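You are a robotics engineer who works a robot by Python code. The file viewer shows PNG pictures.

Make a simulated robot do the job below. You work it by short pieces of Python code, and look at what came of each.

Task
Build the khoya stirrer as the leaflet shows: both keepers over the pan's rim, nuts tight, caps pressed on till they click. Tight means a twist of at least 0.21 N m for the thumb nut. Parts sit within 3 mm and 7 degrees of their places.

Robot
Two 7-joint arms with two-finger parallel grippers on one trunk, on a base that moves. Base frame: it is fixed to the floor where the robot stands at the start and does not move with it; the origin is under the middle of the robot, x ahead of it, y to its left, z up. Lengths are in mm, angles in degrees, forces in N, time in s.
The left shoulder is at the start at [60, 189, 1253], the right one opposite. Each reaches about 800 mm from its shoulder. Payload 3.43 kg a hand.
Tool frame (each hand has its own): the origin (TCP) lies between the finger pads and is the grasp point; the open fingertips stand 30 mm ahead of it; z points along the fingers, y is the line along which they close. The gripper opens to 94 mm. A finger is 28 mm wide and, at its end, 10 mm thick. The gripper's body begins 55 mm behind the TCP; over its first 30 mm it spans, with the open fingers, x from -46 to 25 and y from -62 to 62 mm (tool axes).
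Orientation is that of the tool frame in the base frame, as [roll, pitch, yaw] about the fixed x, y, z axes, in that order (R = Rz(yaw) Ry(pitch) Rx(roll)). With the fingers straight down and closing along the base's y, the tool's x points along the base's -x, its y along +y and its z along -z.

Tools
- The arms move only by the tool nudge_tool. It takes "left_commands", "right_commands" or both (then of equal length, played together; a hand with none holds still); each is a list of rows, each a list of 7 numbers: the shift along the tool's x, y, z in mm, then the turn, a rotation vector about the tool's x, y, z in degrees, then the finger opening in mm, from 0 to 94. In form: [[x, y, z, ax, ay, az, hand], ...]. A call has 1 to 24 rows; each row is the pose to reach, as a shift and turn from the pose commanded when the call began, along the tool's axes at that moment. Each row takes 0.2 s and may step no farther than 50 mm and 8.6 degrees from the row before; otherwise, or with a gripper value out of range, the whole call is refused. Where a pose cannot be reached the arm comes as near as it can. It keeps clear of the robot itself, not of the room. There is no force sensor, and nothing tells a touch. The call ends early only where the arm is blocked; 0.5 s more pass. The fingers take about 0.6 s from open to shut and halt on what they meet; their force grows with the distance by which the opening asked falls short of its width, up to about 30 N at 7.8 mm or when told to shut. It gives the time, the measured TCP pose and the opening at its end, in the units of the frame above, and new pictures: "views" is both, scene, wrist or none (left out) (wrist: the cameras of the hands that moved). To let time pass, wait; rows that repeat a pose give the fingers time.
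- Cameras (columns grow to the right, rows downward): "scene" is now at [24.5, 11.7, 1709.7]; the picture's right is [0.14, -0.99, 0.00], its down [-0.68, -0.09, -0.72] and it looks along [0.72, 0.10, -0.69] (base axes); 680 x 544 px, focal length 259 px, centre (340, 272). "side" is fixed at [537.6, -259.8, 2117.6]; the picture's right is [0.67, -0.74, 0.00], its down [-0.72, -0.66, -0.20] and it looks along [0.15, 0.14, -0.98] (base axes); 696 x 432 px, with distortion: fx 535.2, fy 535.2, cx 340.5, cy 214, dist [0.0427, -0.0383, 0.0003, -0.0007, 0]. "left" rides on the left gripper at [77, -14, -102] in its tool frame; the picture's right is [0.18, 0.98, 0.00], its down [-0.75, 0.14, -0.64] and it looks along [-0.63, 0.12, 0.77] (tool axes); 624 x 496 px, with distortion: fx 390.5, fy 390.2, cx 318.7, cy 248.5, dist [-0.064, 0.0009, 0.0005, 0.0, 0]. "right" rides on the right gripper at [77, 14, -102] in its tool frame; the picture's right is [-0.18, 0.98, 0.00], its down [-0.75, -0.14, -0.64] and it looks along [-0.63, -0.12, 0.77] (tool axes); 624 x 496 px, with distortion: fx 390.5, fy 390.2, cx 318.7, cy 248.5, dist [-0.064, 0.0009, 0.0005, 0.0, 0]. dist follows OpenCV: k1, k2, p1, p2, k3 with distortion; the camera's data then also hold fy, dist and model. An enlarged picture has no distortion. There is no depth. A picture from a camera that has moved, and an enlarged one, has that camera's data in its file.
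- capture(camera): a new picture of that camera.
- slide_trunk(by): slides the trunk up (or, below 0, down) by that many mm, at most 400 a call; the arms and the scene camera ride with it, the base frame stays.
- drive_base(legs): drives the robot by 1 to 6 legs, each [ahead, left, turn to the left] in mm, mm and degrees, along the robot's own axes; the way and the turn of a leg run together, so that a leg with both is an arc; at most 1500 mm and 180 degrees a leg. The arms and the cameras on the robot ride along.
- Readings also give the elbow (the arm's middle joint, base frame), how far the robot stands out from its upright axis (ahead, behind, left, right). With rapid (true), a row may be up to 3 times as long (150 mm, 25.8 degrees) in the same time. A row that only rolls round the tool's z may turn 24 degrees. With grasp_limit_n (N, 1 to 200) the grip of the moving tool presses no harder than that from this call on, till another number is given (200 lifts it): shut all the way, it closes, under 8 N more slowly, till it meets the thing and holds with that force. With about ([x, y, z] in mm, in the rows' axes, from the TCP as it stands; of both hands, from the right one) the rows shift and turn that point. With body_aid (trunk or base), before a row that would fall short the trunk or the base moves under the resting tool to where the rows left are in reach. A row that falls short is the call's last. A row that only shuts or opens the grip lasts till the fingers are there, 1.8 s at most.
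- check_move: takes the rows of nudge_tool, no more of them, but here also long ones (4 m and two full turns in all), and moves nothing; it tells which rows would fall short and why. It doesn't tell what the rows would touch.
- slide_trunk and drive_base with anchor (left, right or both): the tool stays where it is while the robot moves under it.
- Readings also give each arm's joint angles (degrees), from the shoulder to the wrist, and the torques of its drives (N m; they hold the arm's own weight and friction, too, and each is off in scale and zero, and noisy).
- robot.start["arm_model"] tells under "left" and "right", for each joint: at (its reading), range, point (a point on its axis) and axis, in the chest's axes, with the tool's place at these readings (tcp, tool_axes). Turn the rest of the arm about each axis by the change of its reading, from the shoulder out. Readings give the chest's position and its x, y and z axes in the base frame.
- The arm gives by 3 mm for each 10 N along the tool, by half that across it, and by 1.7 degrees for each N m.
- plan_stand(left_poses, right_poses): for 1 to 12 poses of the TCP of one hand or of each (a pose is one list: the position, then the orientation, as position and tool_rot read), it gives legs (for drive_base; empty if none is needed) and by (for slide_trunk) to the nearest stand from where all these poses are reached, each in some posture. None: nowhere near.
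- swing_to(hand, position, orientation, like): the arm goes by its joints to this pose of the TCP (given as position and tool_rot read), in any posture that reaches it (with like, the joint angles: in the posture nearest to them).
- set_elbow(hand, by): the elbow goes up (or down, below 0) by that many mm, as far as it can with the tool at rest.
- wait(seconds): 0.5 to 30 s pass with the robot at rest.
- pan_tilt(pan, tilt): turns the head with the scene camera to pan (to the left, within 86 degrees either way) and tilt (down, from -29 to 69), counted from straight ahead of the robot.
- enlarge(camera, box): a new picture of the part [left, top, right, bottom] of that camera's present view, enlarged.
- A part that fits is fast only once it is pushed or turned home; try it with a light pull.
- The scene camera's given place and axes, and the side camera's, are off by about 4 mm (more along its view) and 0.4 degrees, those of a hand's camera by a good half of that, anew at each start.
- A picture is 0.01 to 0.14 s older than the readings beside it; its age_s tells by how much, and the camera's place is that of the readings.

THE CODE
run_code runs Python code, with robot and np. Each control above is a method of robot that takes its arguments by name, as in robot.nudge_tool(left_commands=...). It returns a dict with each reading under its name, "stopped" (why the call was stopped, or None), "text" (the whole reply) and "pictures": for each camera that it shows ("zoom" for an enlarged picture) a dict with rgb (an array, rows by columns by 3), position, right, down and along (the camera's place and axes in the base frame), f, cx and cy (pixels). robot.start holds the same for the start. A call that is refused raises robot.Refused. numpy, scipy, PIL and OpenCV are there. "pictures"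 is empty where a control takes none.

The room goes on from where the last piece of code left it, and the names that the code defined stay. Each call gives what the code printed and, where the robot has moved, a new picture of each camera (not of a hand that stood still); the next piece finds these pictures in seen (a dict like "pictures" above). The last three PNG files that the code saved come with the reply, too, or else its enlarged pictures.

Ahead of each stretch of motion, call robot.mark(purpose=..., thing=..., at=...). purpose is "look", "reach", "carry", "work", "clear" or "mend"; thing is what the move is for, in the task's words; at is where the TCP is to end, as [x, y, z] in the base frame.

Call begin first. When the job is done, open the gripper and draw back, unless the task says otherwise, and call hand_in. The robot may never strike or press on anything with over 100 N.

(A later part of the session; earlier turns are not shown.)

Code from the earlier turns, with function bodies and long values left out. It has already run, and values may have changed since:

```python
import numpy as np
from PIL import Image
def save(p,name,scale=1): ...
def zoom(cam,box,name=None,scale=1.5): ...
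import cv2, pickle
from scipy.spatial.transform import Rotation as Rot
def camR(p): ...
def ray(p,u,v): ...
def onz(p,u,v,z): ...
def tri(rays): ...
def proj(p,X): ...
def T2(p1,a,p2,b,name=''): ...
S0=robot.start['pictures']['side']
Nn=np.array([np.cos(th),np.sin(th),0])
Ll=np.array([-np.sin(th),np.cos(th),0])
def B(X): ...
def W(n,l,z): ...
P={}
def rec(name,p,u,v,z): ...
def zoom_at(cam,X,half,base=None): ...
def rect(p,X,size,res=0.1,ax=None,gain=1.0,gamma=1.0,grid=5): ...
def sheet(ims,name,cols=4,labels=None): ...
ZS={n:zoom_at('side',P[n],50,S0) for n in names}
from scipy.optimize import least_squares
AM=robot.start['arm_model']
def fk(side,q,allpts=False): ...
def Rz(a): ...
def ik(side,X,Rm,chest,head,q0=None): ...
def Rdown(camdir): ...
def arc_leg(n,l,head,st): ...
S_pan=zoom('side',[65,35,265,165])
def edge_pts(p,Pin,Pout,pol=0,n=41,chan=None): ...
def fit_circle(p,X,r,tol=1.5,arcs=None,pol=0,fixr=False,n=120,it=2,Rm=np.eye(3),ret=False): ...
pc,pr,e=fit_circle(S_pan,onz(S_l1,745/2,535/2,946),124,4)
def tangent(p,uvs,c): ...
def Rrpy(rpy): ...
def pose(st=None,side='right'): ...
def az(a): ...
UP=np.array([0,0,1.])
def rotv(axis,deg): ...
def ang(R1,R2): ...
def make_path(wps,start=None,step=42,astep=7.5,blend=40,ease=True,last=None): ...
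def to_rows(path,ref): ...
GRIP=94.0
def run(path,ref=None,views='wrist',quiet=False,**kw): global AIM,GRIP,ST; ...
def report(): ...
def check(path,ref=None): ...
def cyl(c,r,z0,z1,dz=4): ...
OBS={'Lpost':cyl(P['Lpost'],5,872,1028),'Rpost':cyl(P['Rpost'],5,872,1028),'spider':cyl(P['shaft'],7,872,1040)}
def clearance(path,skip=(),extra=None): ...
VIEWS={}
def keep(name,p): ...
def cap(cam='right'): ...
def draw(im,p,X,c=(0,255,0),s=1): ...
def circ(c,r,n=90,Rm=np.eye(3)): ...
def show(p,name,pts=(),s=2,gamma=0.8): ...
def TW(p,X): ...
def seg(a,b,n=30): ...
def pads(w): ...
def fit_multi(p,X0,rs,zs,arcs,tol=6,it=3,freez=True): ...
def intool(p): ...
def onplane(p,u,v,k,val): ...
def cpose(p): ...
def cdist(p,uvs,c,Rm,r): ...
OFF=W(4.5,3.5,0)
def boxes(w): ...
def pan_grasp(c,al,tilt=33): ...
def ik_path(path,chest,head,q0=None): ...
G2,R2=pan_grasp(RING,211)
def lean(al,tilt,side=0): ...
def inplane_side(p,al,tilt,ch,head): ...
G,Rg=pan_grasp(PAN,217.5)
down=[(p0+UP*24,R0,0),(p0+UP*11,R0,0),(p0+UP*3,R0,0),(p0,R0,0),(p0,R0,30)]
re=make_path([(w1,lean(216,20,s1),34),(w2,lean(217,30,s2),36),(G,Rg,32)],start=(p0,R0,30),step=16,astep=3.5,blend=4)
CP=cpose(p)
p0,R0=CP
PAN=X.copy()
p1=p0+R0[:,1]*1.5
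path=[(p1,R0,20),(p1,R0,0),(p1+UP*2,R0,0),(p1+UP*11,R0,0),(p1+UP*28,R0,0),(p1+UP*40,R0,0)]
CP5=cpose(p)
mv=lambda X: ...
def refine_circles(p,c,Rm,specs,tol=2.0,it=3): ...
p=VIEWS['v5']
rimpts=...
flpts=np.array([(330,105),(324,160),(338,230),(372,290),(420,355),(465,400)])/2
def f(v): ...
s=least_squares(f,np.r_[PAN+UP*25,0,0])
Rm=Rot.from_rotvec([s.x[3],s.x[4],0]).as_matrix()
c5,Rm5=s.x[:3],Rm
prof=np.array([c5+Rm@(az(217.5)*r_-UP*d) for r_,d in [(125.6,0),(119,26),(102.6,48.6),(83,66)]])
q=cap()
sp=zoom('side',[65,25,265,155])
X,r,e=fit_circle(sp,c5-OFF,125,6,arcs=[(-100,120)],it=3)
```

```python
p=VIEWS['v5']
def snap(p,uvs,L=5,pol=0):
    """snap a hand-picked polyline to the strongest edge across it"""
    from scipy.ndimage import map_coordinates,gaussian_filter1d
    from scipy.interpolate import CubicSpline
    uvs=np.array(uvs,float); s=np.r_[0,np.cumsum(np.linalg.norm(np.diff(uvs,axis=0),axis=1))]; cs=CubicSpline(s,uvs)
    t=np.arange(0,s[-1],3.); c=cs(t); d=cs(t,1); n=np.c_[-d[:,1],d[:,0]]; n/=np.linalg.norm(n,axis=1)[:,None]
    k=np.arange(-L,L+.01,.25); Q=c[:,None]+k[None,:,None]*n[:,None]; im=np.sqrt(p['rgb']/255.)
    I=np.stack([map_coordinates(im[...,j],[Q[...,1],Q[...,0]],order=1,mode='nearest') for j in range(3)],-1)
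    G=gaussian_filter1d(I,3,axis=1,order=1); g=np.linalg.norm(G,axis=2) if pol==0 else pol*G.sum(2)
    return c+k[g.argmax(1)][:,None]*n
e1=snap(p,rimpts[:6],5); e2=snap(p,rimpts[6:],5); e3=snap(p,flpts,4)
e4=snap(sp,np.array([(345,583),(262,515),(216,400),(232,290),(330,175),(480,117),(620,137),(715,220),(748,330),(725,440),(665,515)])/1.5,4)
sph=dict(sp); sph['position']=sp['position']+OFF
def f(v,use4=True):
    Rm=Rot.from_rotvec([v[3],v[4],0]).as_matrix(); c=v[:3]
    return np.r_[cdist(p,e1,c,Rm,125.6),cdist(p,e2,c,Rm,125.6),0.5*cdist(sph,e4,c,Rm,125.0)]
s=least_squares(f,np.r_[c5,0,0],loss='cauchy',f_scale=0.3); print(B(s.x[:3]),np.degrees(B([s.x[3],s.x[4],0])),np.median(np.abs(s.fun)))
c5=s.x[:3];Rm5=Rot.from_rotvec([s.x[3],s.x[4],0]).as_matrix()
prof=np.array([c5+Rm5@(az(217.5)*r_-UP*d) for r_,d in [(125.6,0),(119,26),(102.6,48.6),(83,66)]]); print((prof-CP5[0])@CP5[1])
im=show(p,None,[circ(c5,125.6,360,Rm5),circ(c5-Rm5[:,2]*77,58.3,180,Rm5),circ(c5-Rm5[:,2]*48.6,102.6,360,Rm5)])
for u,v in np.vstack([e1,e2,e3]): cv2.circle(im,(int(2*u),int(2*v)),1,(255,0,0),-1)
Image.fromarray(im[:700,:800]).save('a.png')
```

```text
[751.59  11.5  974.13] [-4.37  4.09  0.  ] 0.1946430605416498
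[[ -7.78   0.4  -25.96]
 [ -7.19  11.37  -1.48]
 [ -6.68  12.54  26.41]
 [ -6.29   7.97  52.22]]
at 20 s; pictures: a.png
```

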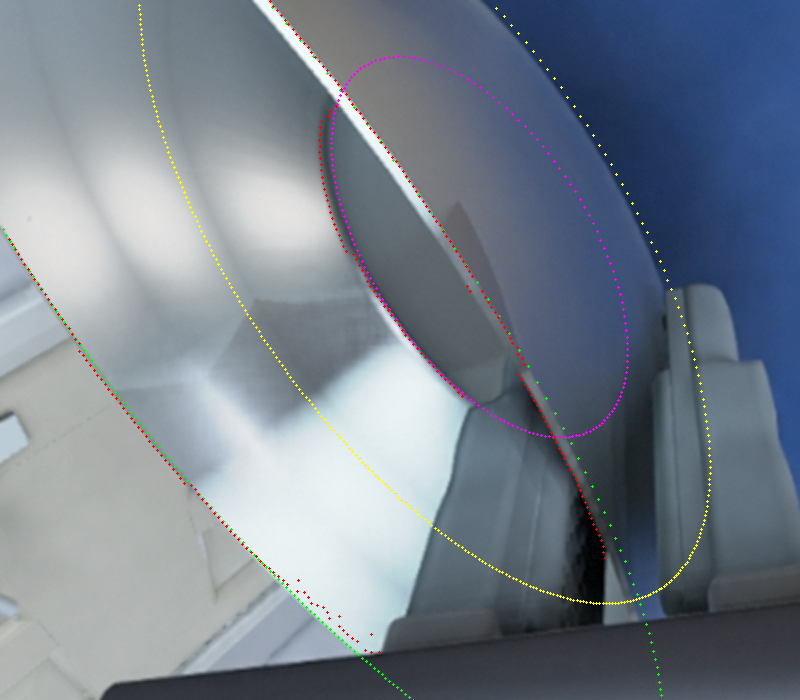

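```python
PAN_T=((c5-CP5[0])@CP5[1],CP5[1].T@Rm5)   # pan in the tool frame
robot.mark(purpose='carry',thing='pan',at=[float(v) for v in G2])
ST=robot.slide_trunk(by=150); print(ST['stopped'],B(ST['right_position']),ST['right_grip_width'])
assert ST['right_grip_width']<19 and ST['right_grip_width']>12
x,y,h=ST['robot x, y, heading']; b=B([x,y,0]); print(b,h)
ST=robot.drive_base(legs=[arc_leg(b[0]-130,b[1]+10,121.2,ST)]); print(ST['text'])
p=keep('v6',cap()); CP=cpose(p); print(B(CP[0]),B(ST['right_position']))
print('slip',cv2.phaseCorrelate(VIEWS['v5']['rgb'][0:200,60:260,1].astype(float),p['rgb'][0:200,60:260,1].astype(float)))
```

```text
None [ 669.24  -63.81 1112.3 ] 16.2
[ 103.42 -484.79    0.  ] 120.1
time: 24.5
left_position: [-110.0, -169.2, 1283.1]
left_tool_rot: [-180.0, -0.1, -59.1]
left_grip_width: 94.1
left_joint angles: [-5.2, 10.1, 16.7, 116.2, 0.1, 37.0, 5.1]
left_joint torques: [-0.8, -9.79, -8.8, -4.94, -0.07, 0.06, 0.04]
left_elbow: [-24.6, -350.0, 1684.7]
right_position: [477.4, 238.8, 1113.2]
right_tool_rot: [-147.0, 0.2, -20.6]
right_grip_width: 16.2
right_joint angles: [42.9, 52.9, 12.9, 94.8, 18.5, -14.2, -100.7]
right_joint torques: [0.24, -18.9, -13.92, -9.21, -0.13, -1.88, -0.05]
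right_elbow: [415.7, 13.0, 1532.1]
trunk travel left (down, up): [-973.0, 17.0]
robot x, y, heading: [221.1, -414.7, 121.2]
stands out: [462.0, 257.0, 263.0, 588.0]
chest position: [222.2, -413.1, 1401.6]
chest axes: [[-0.5137, 0.858, -0.0022], [-0.858, -0.5137, 0.0014], [0.0, 0.0026, 1.0]]
head pan, tilt: [-74.9, 54.9]
[ 533.89  -41.2  1113.64] [ 532.06  -43.05 1113.2 ]
slip ((-0.03771285321840878, -0.014236981516177138), 0.7582490833895288)
at 25 s; pictures: scene, right, left, side
```

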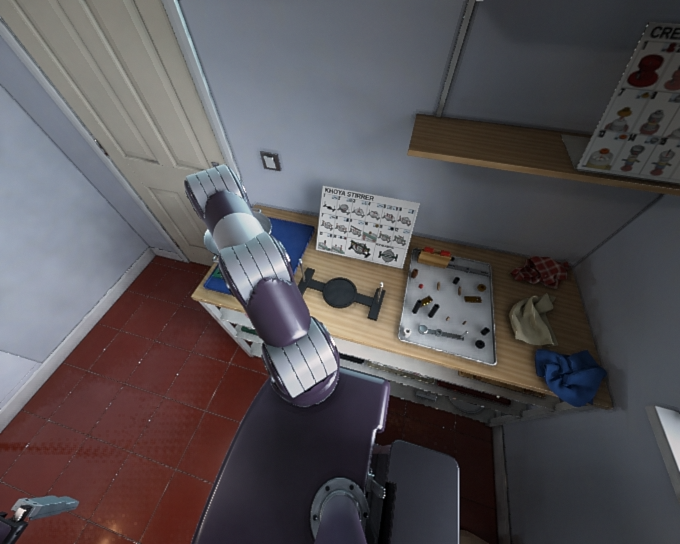

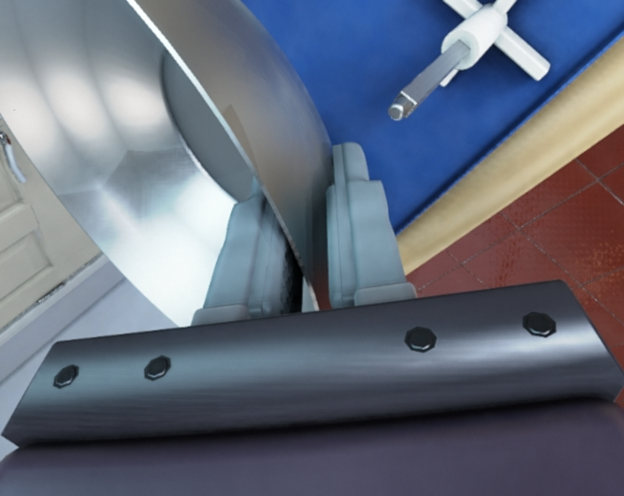

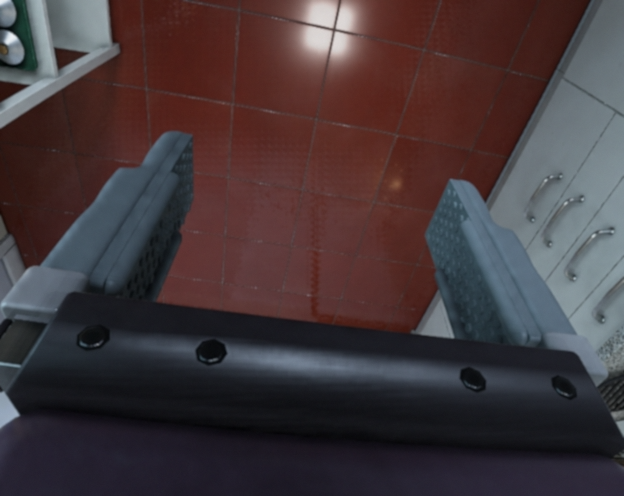

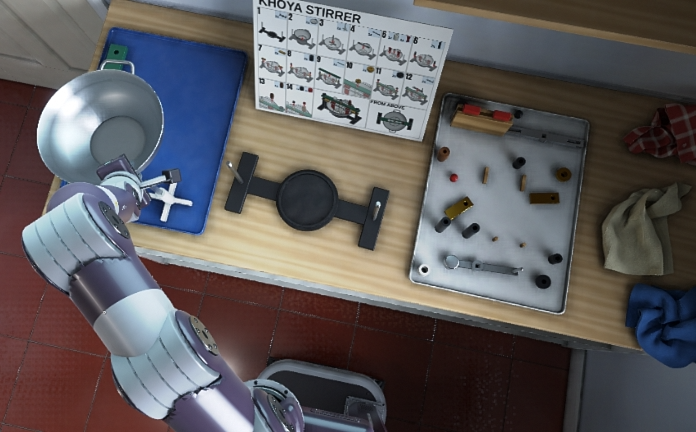

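```python
z=keep('v6s',zoom('right',[370,0,560,150])); show(z,'a.png');
S_ring=zoom('side',[255,160,360,240])
X,r,e=fit_circle(S_ring,np.r_[P['ring'][:2],878],64.5,2.0); print('ring inner',B(X),r,e)
X,r,e=fit_circle(S_ring,np.r_[P['ring'][:2],878],70,2.0); print('ring outer',B(X),r,e)
for n in ('Lpost','Rpost'):
    X,r,e=fit_circle(ZS[n],P[n],4.0,0.7); print(n,B(X),r,e); P[n+'_s']=X
d=B(P['Lpost_s']-P['Rpost_s']); print('stand az',np.degrees(np.arctan2(d[1],d[0])),np.linalg.norm(d),'mid',B((P['Lpost_s']+P['Rpost_s'])/2))
sp=zoom('side',[25,50,185,200]); save(sp,'b.png',1.5); S_pan2=sp
cw=CP[0]+CP[1]@PAN_T[0]; print('pan centre',B(cw))
```

```text
ring inner [ 597.98 -365.73  878.  ] 63.34779006059848 0.05081159071874808
ring outer [ 598.72 -366.74  878.  ] 68.94234167575586 0.21408811823609852
Lpost [ 610.21 -201.66 1028.  ] 3.9452826440723636 0.019919634480334958
Rpost [ 585.03 -529.67 1028.  ] 4.0246227526296385 0.01363544161262542
stand az 85.6106614742833 328.9670680461751 mid [ 597.62 -365.67 1028.  ]
pan centre [ 615.87   33.4  1123.5 ]
at 25 s; pictures: a.png, b.png
```

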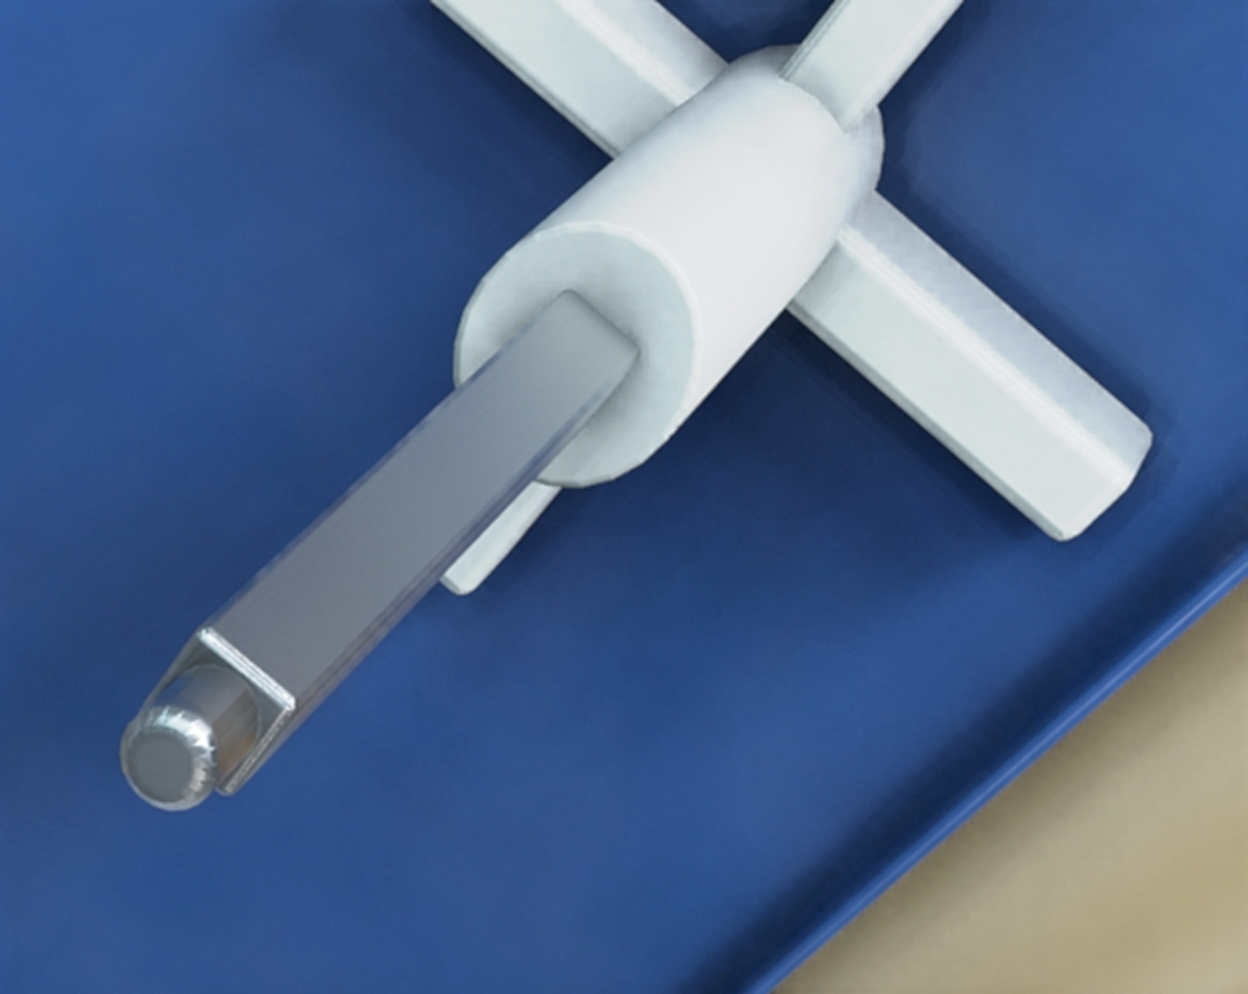

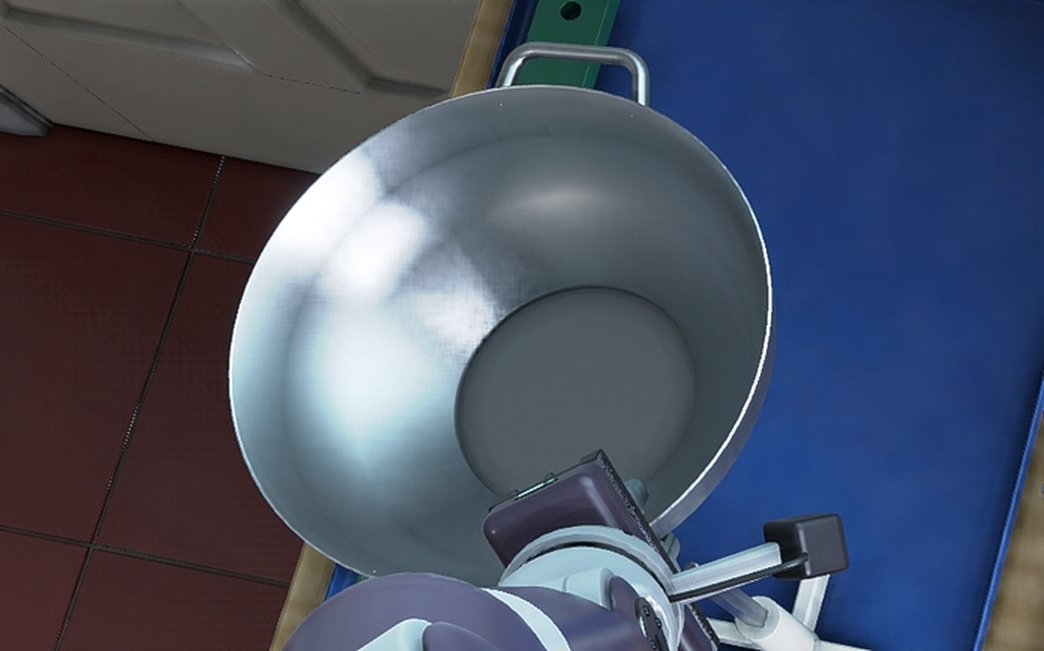

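```python
z=VIEWS['v6s']; X,r,e=fit_circle(z,onz(z,290,178,936.5),13,1.5); print('hub',B(X),r,e)
for nm,uv in [('top',(163,765)),('sq',(222,712))]:
    o,d=ray(z,uv[0]/2-.25,uv[1]/2-.25); Y,e=tri([(o,d),(X,UP)]); print(nm,B(Y),e)
# pan geometry from the level side view
cL,rL,e=fit_circle(S_pan,np.r_[pc[:2],946],124.6,1.5); 
for dz in (72,74,76,78):
    X,r,e=fit_circle(S_pan,cL-UP*dz,59,3,arcs=[(-40,130)]); print(dz,B(X-cL),r,e)
sp=S_pan2
e5=snap(sp,np.array([(365,574),(280,520),(232,400),(255,265),(340,155),(480,90),(580,88),(680,125),(750,210),(773,310),(745,420),(670,512)])/1.5,4)
e6=snap(sp,np.array([(492,490),(457,420),(485,340),(560,290),(640,297)])/1.5,3)
def f(v):
    Rm=Rot.from_rotvec([v[3],v[4],0]).as_matrix(); c=v[:3]
    return np.r_[cdist(sp,e5,c,Rm,rL),0.3*cdist(sp,e6,c-Rm[:,2]*76,Rm,59)]
s=least_squares(f,np.r_[cw-OFF,0,0],loss='cauchy',f_scale=0.3); cs_=s.x[:3]; Rs_=Rot.from_rotvec([s.x[3],s.x[4],0]).as_matrix(); print('side fit',B(cs_+OFF),np.degrees(B([s.x[3],s.x[4],0])),np.median(np.abs(s.fun)))
def onpl(p,u,v,c,n):
    o,d=ray(p,u,v); return o+d*((c-o)@n)/(d@n)
h=[onpl(sp,u/1.5,v/1.5,cs_-Rs_[:,2]*8,Rs_[:,2]) for u,v in [(501,104),(633,116),(373,572)]]
for x in h:
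    d=B(Rs_.T@(x-cs_)); print('speck az',np.degrees(np.arctan2(d[1],d[0])),np.hypot(d[0],d[1]))
print(np.degrees(B(Rot.from_matrix(CP[1]@PAN_T[1]).as_rotvec())))
```

```text
hub [544.14 -40.6  936.5 ] 12.049410878524737 0.040681409740354724
top [ 544.1   -40.59 1032.22] [0.04, 0.04]
sq [ 543.96  -40.57 1021.89] [0.19, 0.19]
72 [ -1.11  -1.75 -72.  ] 59.38203732575135 0.10091595524697539
74 [ -0.58  -0.01 -74.  ] 58.58512921896067 0.20517490155997464
76 [  0.12   0.8  -76.  ] 58.68062448404187 0.1885016639171937
78 [  0.82   1.61 -78.  ] 58.78116623312303 0.18578291325356133
side fit [ 613.92   36.41 1122.95] [-4.18  3.43  0.  ] 0.08440208784142776
speck az 19.823545149803742 120.80045190329777
speck az -11.34026073009541 120.16325832946382
speck az 168.3530032720588 120.8933468643703
[-4.15  3.55  0.86]
at 25 s; pictures: none, as the robot has not moved
```

```python
def hand_for(cur_hand,cur_c,dR,new_c):
    return new_c+dR@(cur_hand[0]-cur_c), dR@cur_hand[1]
RING_S=W(597.8,-365.7,951); cside=cs_.copy(); D=cw-cside   # side frame -> hand frame
dR=Rz(-8.6)@Rs_.T
hi_c=RING_S+D; hi_c[2]=1148
H1=hand_for(CP,cw,Rz(-1)@Rs_.T,cw+W(0,-45,22)); H2=hand_for(CP,cw,dR,hi_c); H3=hand_for(CP,cw,dR,RING_S+D+UP*25)
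path=make_path([(*H1,0),(*H2,0),(*H3,0)],start=(*CP,0),step=32,blend=35)
o=ik_path(path,ST['chest position'],121.2); print(len(path),max(e for q,e in o),o[-1][0].round(), np.array([q for q,e in o]).min(0).round(),np.array([q for q,e in o]).max(0).round())
clearance(path)
# pan surface against the posts and the paddle
prof=[(0,76),(30,76),(59,76),(72,70),(85,64),(95,56),(104,48),(112,37),(119,26),(126,0)]
Pp=np.vstack([circ(cw-Rs_[:,2]*d,r_,60,Rs_) for r_,d in prof]); Pt=(Pp-CP[0])@CP[1]
from scipy.spatial import cKDTree
for k in OBS:
    t=cKDTree(OBS[k]); print(k,round(min(t.query(p_+Pt@R.T)[0].min() for p_,R,g in path),1),end='; ')
check(path,CP)
```

```text
19 0.00014191288042272255 [ 109.   71.   31.   95.  -38.  -51. -105.] [  45.   38.   15.   95.  -41.  -51. -105.] [109.  71.  31. 124.  12. -19. -88.]
{'spider': (42.7, 'f1', 0)}
Lpost 36.4; Rpost 30.8; spider 28.8; leaflet 101.5; shelf 285.2; 19 rows; every row is in reach
at 25 s; pictures: scene, side
```

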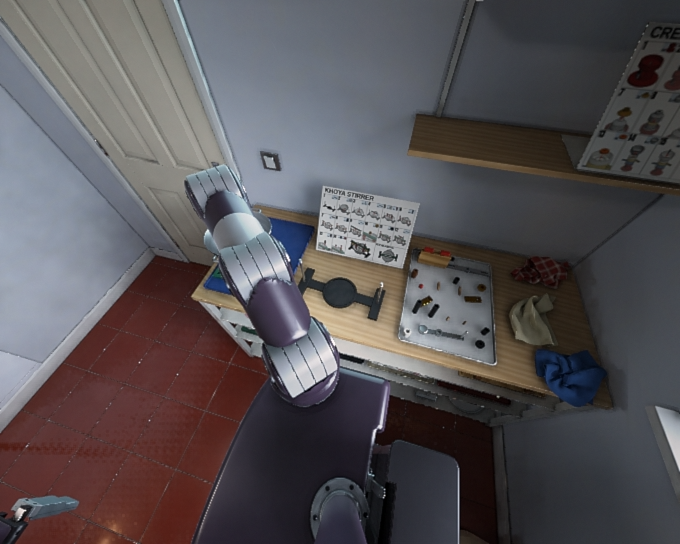

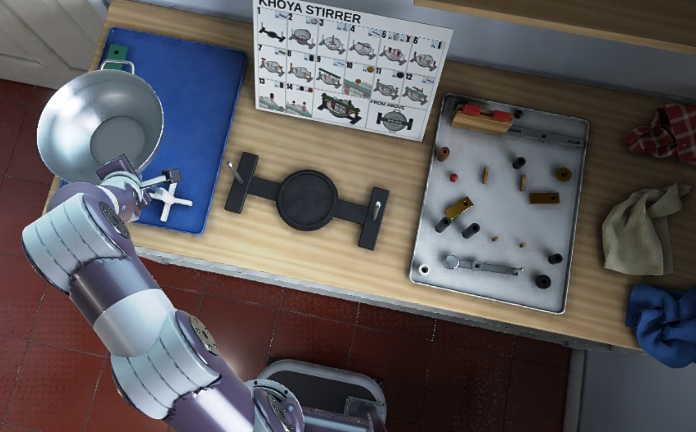

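```python
robot.mark(purpose='carry',thing='pan',at=[float(v) for v in H3[0]-UP*25])
run(path,ref=CP,views='none'); p=keep('v7',cap()); CP7=cpose(p); print('cam err',B(CP7[0]-H3[0]),np.degrees(Rot.from_matrix(H3[1].T@CP7[1]).as_rotvec()))
print('slip',cv2.phaseCorrelate(VIEWS['v5']['rgb'][0:200,60:260,1].astype(float),p['rgb'][0:200,60:260,1].astype(float)))
sp=zoom('side',[215,125,405,265]); show(sp,'a.png',[circ(RING_S+UP*25,rL,180),circ(RING_S+UP*(25-75),58.7,90)],s=2);
```

```text
t 29.4 B [ 511.59 -427.21  955.9 ] err [-1.5  -1.45 -0.49] rot err(tool) [ 0.29 -0.32  0.31] w 15.7 
 q [108.8, 69.4, 34.1, 92.9, -39.1, -50.3, -103.8] tq [0.37, -14.34, -7.77, -1.15, -0.76, -1.95, -0.02] chest z 1401.5
cam err [ 0.79 -1.04  0.62] [ 0.04 -0.31  0.21]
slip ((-0.2896418259101381, 0.15991751068827398), 0.5605004125539608)
at 29 s; pictures: scene, right, side, a.png
```

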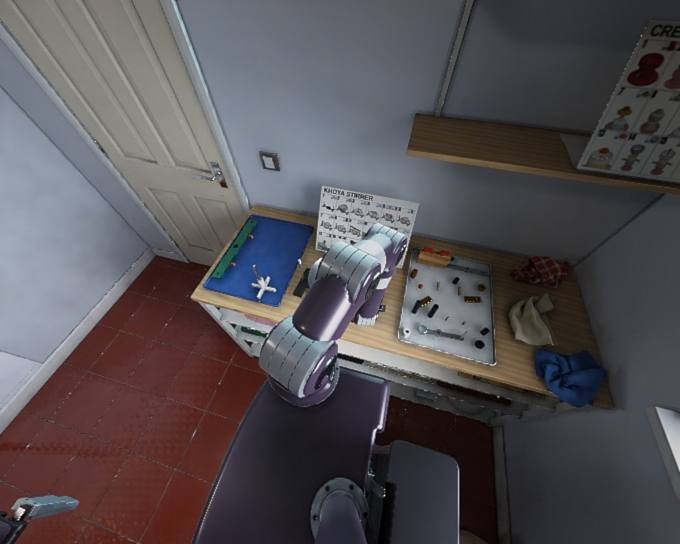

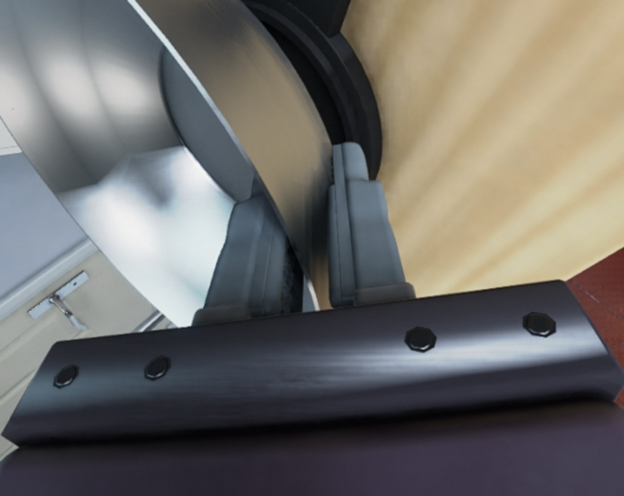

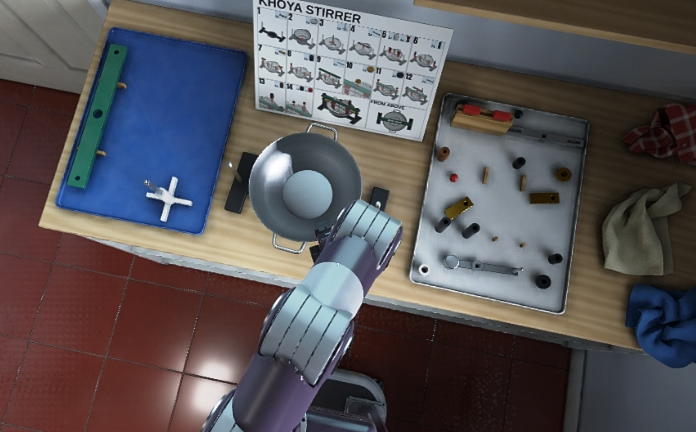

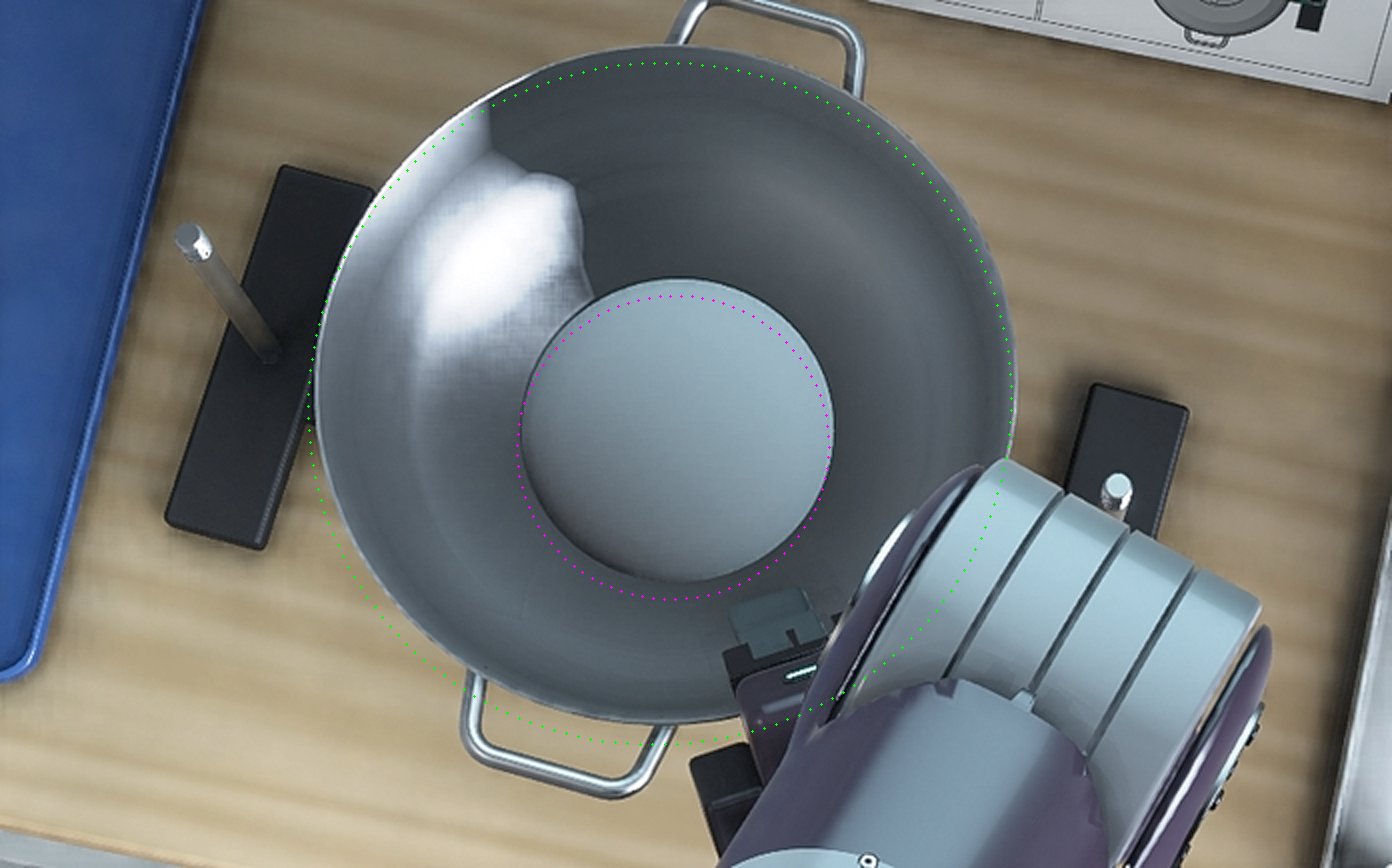

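```python
def pan_side(sp,c0,arcs=[(-75,200)]):
    X,r,e=fit_circle(sp,c0,rL,5,arcs=arcs,it=3); o=sp['position']; X=o+(X-o)*rL/r
    X,r,e=fit_circle(sp,X,rL,1.2,arcs=arcs,it=2); X=o+(X-o)*rL/r
    Y,r2,e2=fit_circle(sp,X-UP*75,58.7,3,arcs=[(-40,130)],it=3)
    print('rim',B(X),round(e,2),'floor-rim',B(Y-X),round(r2,2),'-> tilt',np.degrees((B(Y-X))[:2]/75)); return X,Y
X,Y=pan_side(sp,RING_S+UP*25+W(7,0,0))
for uv in [((700,-8),(850,38)),((482,755),(628,787))]:
    a,b=[onz(sp,u/2,v/2,X[2]-8) for u,v in uv]; d=B(a-b); print('bar az',np.degrees(np.arctan2(d[1],d[0])))
for uv in [(678,43),(855,98),(476,672),(663,727)]:
    d=B(onz(sp,uv[0]/2,uv[1]/2,X[2]-8)-X); print('leg az',np.degrees(np.arctan2(d[1],d[0])))
# disc edge in the hand camera
p=VIEWS['v7']; Xd,r,e=fit_circle(S_ring,np.r_[RING_S[:2],872],76,2.5,arcs=[(20,60),(110,160),(290,340)]); print('disc (side)',B(Xd),r,e)
print('pan floor by hand cam',B(CP7[0]+CP7[1]@PAN_T[0]))
```

```text
rim [ 606.03 -364.91  970.43] 0.01 floor-rim [  0.01  -0.41 -75.  ] 58.9 -> tilt [ 0.01 -0.31]
bar az 83.2265682977573
bar az 88.74698541914647
leg az 9.660922172764272
leg az -21.280125590936603
leg az 159.45669452871243
leg az -168.2715369444179
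disc (side) [ 598.01 -365.69  872.  ] 75.08785304185575 0.06575085419316906
pan floor by hand cam [ 605.06 -366.33  977.3 ]
at 29 s; pictures: none, as the robot has not moved
```

```python
p=VIEWS['v7']
Xd,r,e=fit_circle(p,W(598,-366,872),75,5,arcs=[(195,250)],fixr=True,it=3); print('disc by hand cam',B(Xd),e)
p0,R0=CP7; d=W(-7.5,-0.4,0); R1=Rz(0.6)@R0; cw7=p0+R0@PAN_T[0]; p1=cw7+Rz(0.6)@(p0-cw7)+d
path=[(p0+(p1-p0)*0.7-UP*6,R1,0),(p1-UP*14,R1,0),(p1-UP*20,R1,0),(p1-UP*24,R1,0),(p1-UP*27,R1,0)]
run(path,ref=CP7,views='none'); p=keep('v8',cap()); CP8=cpose(p); print('cam err',B(CP8[0]-AIM[0]),np.degrees(Rot.from_matrix(R1.T@CP8[1]).as_rotvec()))
sp=zoom('side',[215,125,405,265]); X,Y=pan_side(sp,RING_S)
```

```text
disc by hand cam [ 599.1  -369.28  872.  ] 0.08676206070886394
t 30.8 B [ 500.74 -430.45  935.1 ] err [-6.27 -2.31  5.08] rot err(tool) [ 0.94  0.04 -0.33] w 14.7 
 q [110.7, 74.1, 34.5, 88.9, -40.4, -51.4, -105.8] tq [-0.54, -11.86, -5.98, -1.96, -0.24, -1.07, -0.06] chest z 1401.0
cam err [-5.68 -2.7   5.37] [ 0.91  0.13 -0.46]
rim [ 594.92 -366.87  956.49] 0.01 floor-rim [  2.77   1.48 -75.  ] 59.05 -> tilt [2.12 1.13]
at 31 s; pictures: scene, right, side, 098_zoom.png
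```

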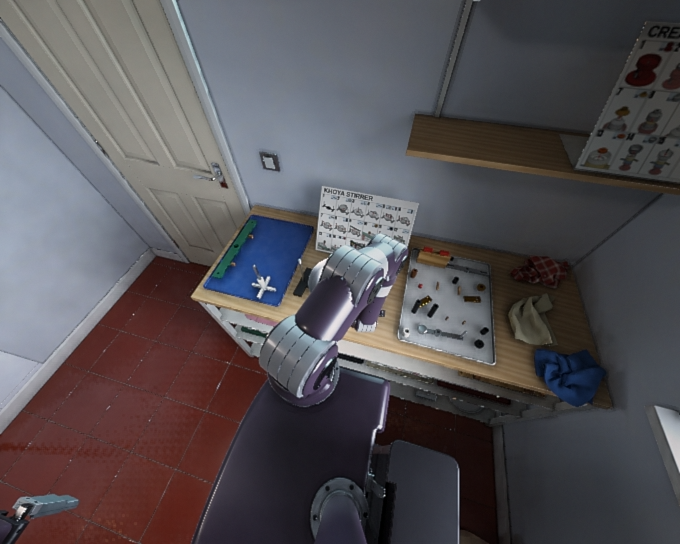

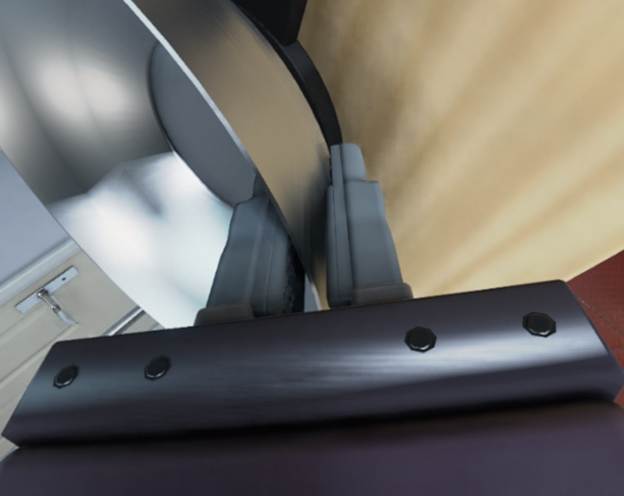

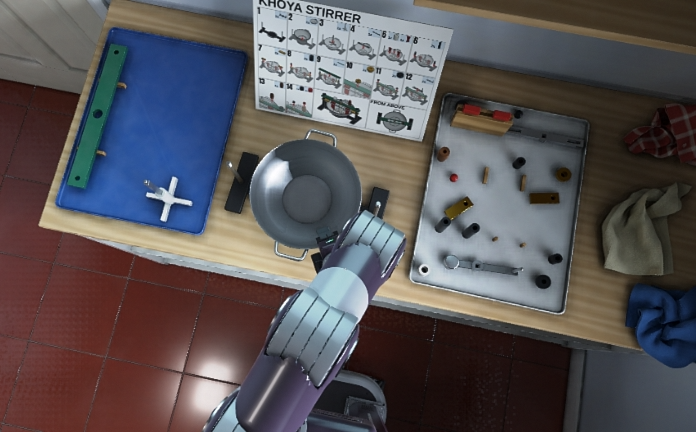

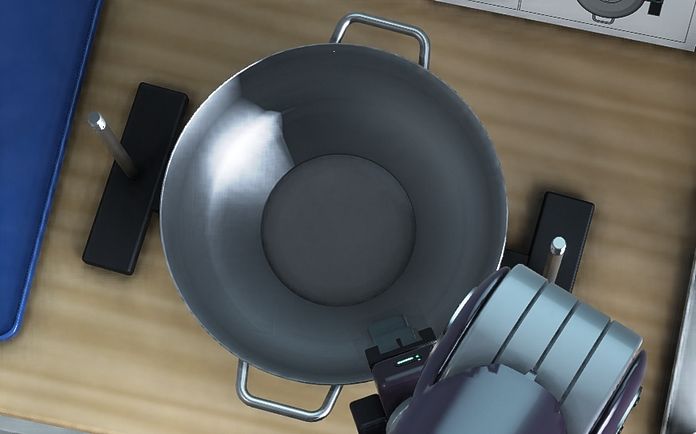

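```python
pA,RA=AIM; zt=RA[:,2]; ch=np.array(ST['chest position'])
SP=W(544,-40.6,1032.2)
rel=[(pA-zt*4,RA,14),(pA-zt*6,RA,38)]
def inplane(p,tilt,camaz):
    sh=ch+Rz(ST['robot x, y, heading'][2])@np.array(AM['right']['point'][1]); d=B(p-sh); a=np.degrees(np.arctan2(d[1],d[0]))
    return rotv(az(a+90),-tilt)@Rdown(camaz)
w1=pA-zt*62+UP*6; w2=W(470,-420,1035); w3=W(490,-300,1100)
path=rel+make_path([(w1,RA,38),(w2,inplane(w2,24,292),36),(w3,inplane(w3,4,278),32),(SP+UP*68+W(0,-30,0),Rdown(269.3),30),(SP+UP*52,Rdown(269.3),30)],start=rel[-1],blend=25)
o=ik_path(path,ch,121.2); print(len(path)); 
for (q,e),(pp,R,g) in zip(o,path): print(q.round(),round(e,1),B(pp).round())
prof=[(0,76),(30,76),(59,76),(72,70),(85,64),(95,56),(104,48),(112,37),(119,26),(122,13),(126,0)]
OBS['pan']=np.vstack([circ(W(600,-367,953)-UP*d,r_,240) for r_,d in prof]); OBS['spider']=cyl(SP,7,872,1032)
GRIP_=GRIP; GRIP=38; clearance(path[1:]); GRIP=GRIP_
```

```text
18
[ 110.   74.   34.   89.  -40.  -50. -105.] 0.0 [ 505. -429.  933.]
[ 110.   74.   34.   89.  -40.  -50. -105.] 0.0 [ 504. -430.  935.]
[ 113.   70.   35.   93.  -41.  -51. -107.] 0.0 [ 493. -437.  952.]
[ 115.   62.   37.  101.  -39.  -51. -111.] 0.0 [ 476. -445.  986.]
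[ 107.   56.   39.  107.  -26.  -50. -112.] 0.0 [ 473. -437. 1005.]
[  99.   51.   39.  111.  -13.  -47. -113.] 0.0 [ 471. -428. 1020.]
[  90.   47.   36.  115.    0.  -41. -111.] 0.0 [ 472. -413. 1038.]
[  82.   43.   32.  116.    6.  -28. -105.] 0.0 [ 477. -380. 1057.]
[  76.   41.   27.  115.   11.  -14. -101.] 0.0 [ 482. -346. 1075.]
[  72.   47.   12.  118.   24.   -3. -105.] 0.0 [ 488. -311. 1093.]
[ 67.  47.  11. 113.  -3.   6. -71.] 0.0 [ 496. -274. 1100.]
[ 62.  49.   9. 107.  -3.  12. -65.] 0.0 [ 505. -236. 1100.]
[ 58.  53.   7. 101.  -2.  17. -60.] 0.0 [ 514. -197. 1100.]
[ 55.  57.   4.  94.  -1.  24. -56.] 0.0 [ 523. -159. 1100.]
[ 51.  62.   1.  86.  -1.  31. -52.] 0.0 [ 532. -121. 1100.]
[ 49.  68.  -2.  76.  -0.  38. -48.] 0.0 [ 541.  -83. 1099.]
[ 47.  74.  -4.  68.  -0.  43. -46.] 0.0 [ 544.  -54. 1092.]
[ 46.  77.  -5.  63.  -0.  45. -45.] 0.0 [ 544.  -41. 1084.]
{'spider': (23.6, 'f1', 16), 'pan': (8.8, 'f1', 1)}
at 31 s; pictures: none, as the robot has not moved
```

```python
w25=W(480,-360,1068)
path=rel+make_path([(w1,RA,38),(w2,inplane(w2,24,292),36),(w25,inplane(w25,13,285),34),(w3,inplane(w3,3,278),32),(SP+UP*68+W(0,-30,0),Rdown(269.3),30),(SP+UP*52,Rdown(269.3),30)],start=rel[-1],blend=25)
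robot.mark(purpose='clear',thing='pan',at=[float(v) for v in path[4][0]])
run(path[:5],ref=AIM,views='none',quiet=True)
robot.mark(purpose='reach',thing='paddle shaft',at=[float(v) for v in SP-UP*17])
run(path[5:],ref=AIM,views='none'); p=keep('v9',cap()); CP=cpose(p); print('cam err',B(CP[0]-AIM[0]))
sp=zoom('side',[215,125,405,265]); X,Y=pan_side(sp,RING_S,arcs=[(-150,100)]); 
for n in ('Lpost','Rpost'):
    zz=zoom_at('side',P[n],50,S0); X,r,e=fit_circle(zz,P[n+'_s'],4.0,1.5,it=3); print(n,B(X-P[n+'_s']),r,e)
z=keep('v9s',zoom('right',[220,30,420,230])); show(z,'a.png',[circ(SP,3,30),circ(np.r_[SP[:2],936.5],12)]); save(sp,'b.png')
```

```text
!! None time: 34.5
left_position: [-110.3, -169.7, 1283.2]
left_tool_rot: [-180.0, -0.1, -59.1]
left_grip_width: 94.1
left_joint angles: [-5.1, 10.1, 17.1, 115.7, 0.1, 37.2, 5.0]
left_joint torques: [-0.54, -9.78, -8.77, -4.71, -0.02, -0.04, -0.02]
left_elbow: [-27.8, -342.5, 1681.4]
right_position: [569.9, 1.5, 1093.0]
right_tool_rot: [-175.5, 0.2, -50.2]
right_grip_width: 31.7
right_joint angles: [69.3, 56.2, -6.5, 126.8, 33.6, -1.2, -111.8]
right_joint torques: [-0.01, -12.39, -6.2, -1.95, -0.14, -0.09, -0.01]
right_elbow: [525.3, -52.5, 1567.3]
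right hand out of reach, approached as far as the arm can: row 6 (row 6: the arm can't take that pose from this posture; short by 23.0 mm and 2.0 degrees)
right joints allow a turn about the tool's z of: [360.0, -60.0]
trunk travel left (down, up): [-973.0, 17.0]
robot x, y, heading: [221.4, -414.6, 121.2]
stands out: [428.0, 257.0, 263.0, 559.0]
chest position: [223.8, -413.7, 1401.0]
chest axes: [[-0.5136, 0.858, -0.0009], [-0.858, -0.5136, 0.0014], [0.0007, 0.0015, 1.0]]
head pan, tilt: [-74.9, 54.9]
t 34.5 B [ 488.25 -293.94 1093.  ] err [ -55.75 -253.34    8.8 ] rot err(tool) [ 4.47 -0.56 -9.29] w 31.7 
 q [69.3, 56.2, -6.5, 126.8, 33.6, -1.2, -111.8] tq [-0.01, -12.39, -6.2, -1.95, -0.14, -0.09, -0.01] chest z 1401.0
cam err [ -54.51 -252.81    9.62]
rim [ 595.88 -366.13  955.76] 0.01 floor-rim [ -0.33  -0.61 -75.  ] 59.19 -> tilt [-0.25 -0.46]
Lpost [-0.23 -0.22  0.  ] 4.257008936809615 0.06423033844374793
Rpost [-0.02 -0.07  0.  ] 4.067247659692185 0.03776234304539283
at 35 s; pictures: scene, right, side, a.png, b.png
```

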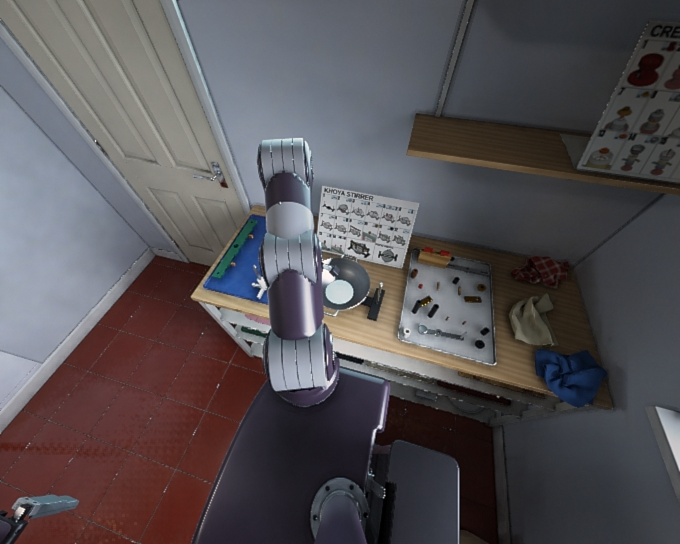

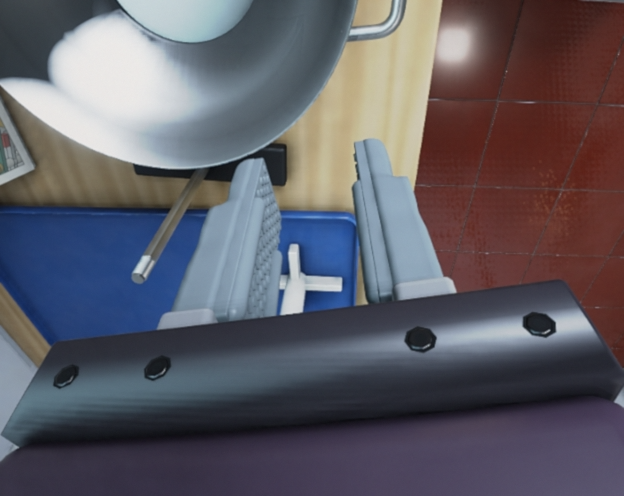

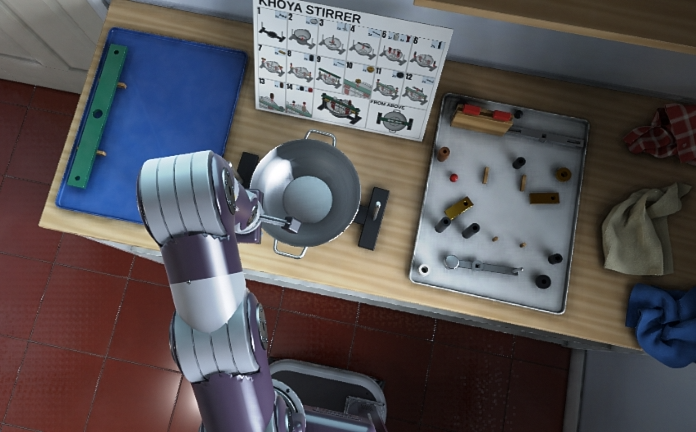

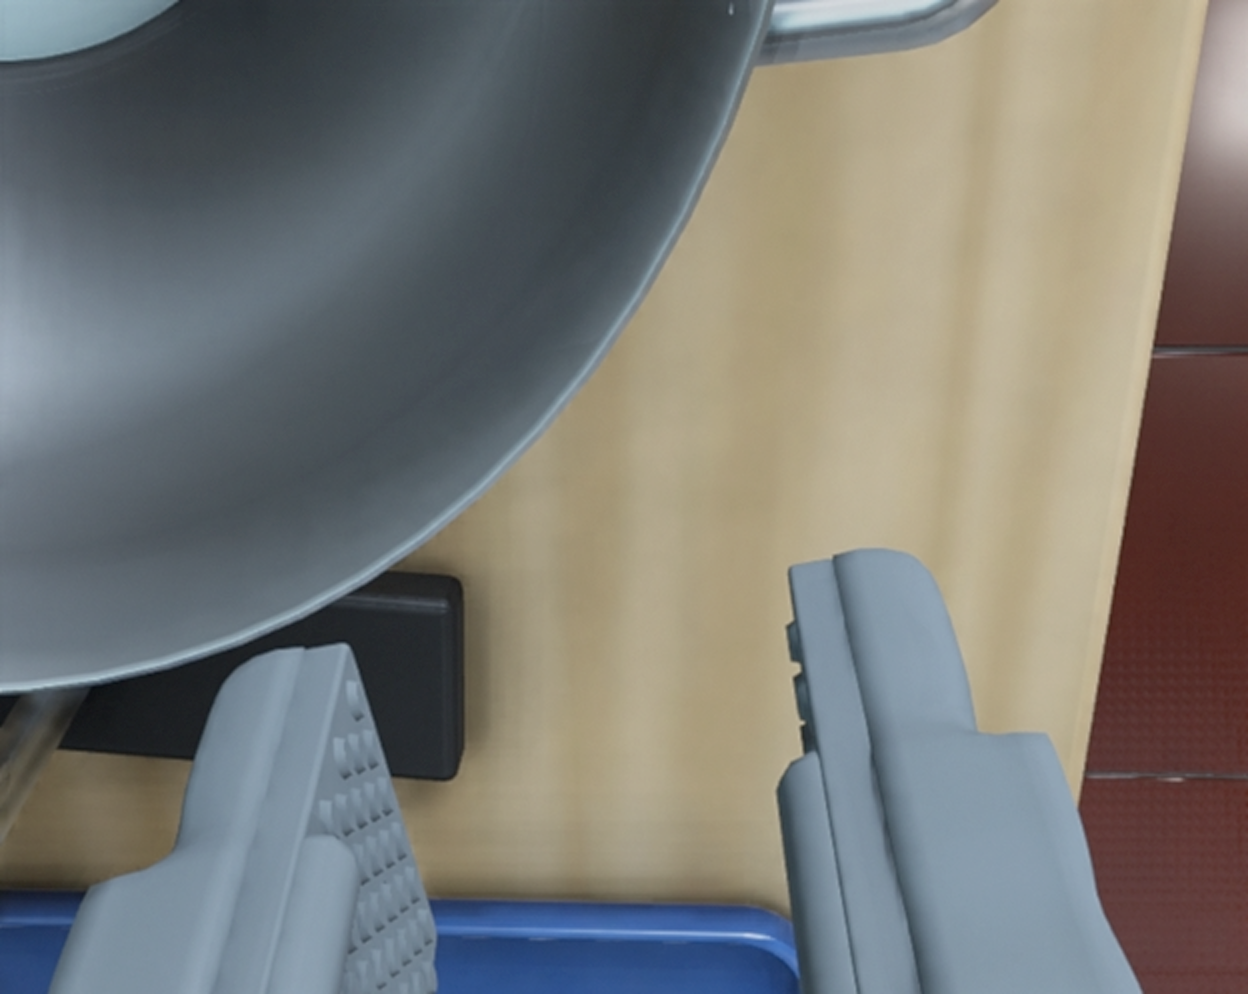

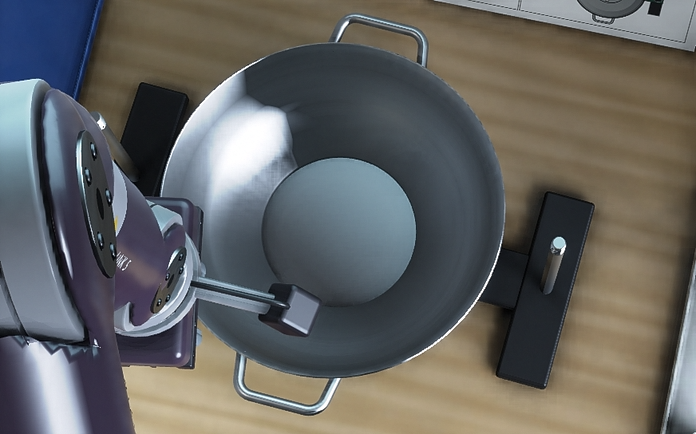

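```python
GRIP=31.7
path=make_path([(W(497,-275,1098),Rdown(276),31),(SP+UP*68+W(0,-30,0),Rdown(269.3),30),(SP+UP*55,Rdown(269.3),30)],start=(*CP,31.7),blend=20)
r=robot.check_move(right_commands=to_rows(path,CP)); print(r['text'])
print([B(x[0]).round() for x in path])
# pan and post from this passing hand view
p=VIEWS['v9']
for z in (950,953,956):
    X,r,e=fit_circle(p,W(601,-366,z),125.3,5,arcs=[(20,160)],it=3); print(z,B(X),r,e)
z=keep('v9p',zoom('right',[110,150,240,300])); show(z,'a.png',s=1);
```

```text
right hand would fall short: row 1, 2, 3, 4, 5, 6, 7, 8 (row 1: the arm can't take that pose from this posture; short by 16.0 mm and 4.0 degrees; another posture of the arm reaches the last pose; with body_aid the robot looks for a place from which the rows are in reach)
[array([ 495., -278., 1097.]), array([ 505., -239., 1098.]), array([ 514., -200., 1099.]), array([ 523., -162., 1099.]), array([ 532., -123., 1100.]), array([ 541.,  -84., 1100.]), array([ 544.,  -55., 1094.]), array([ 544.,  -41., 1087.])]
950 [ 603.97 -361.81  950.  ] 126.25327426990927 0.0999041896101005
953 [ 602.47 -364.76  953.  ] 127.42328675424375 0.1312224528386281
956 [ 600.9  -364.91  956.  ] 125.86813889070815 0.12589180496838992
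at 35 s; pictures: scene, side, a.png
```

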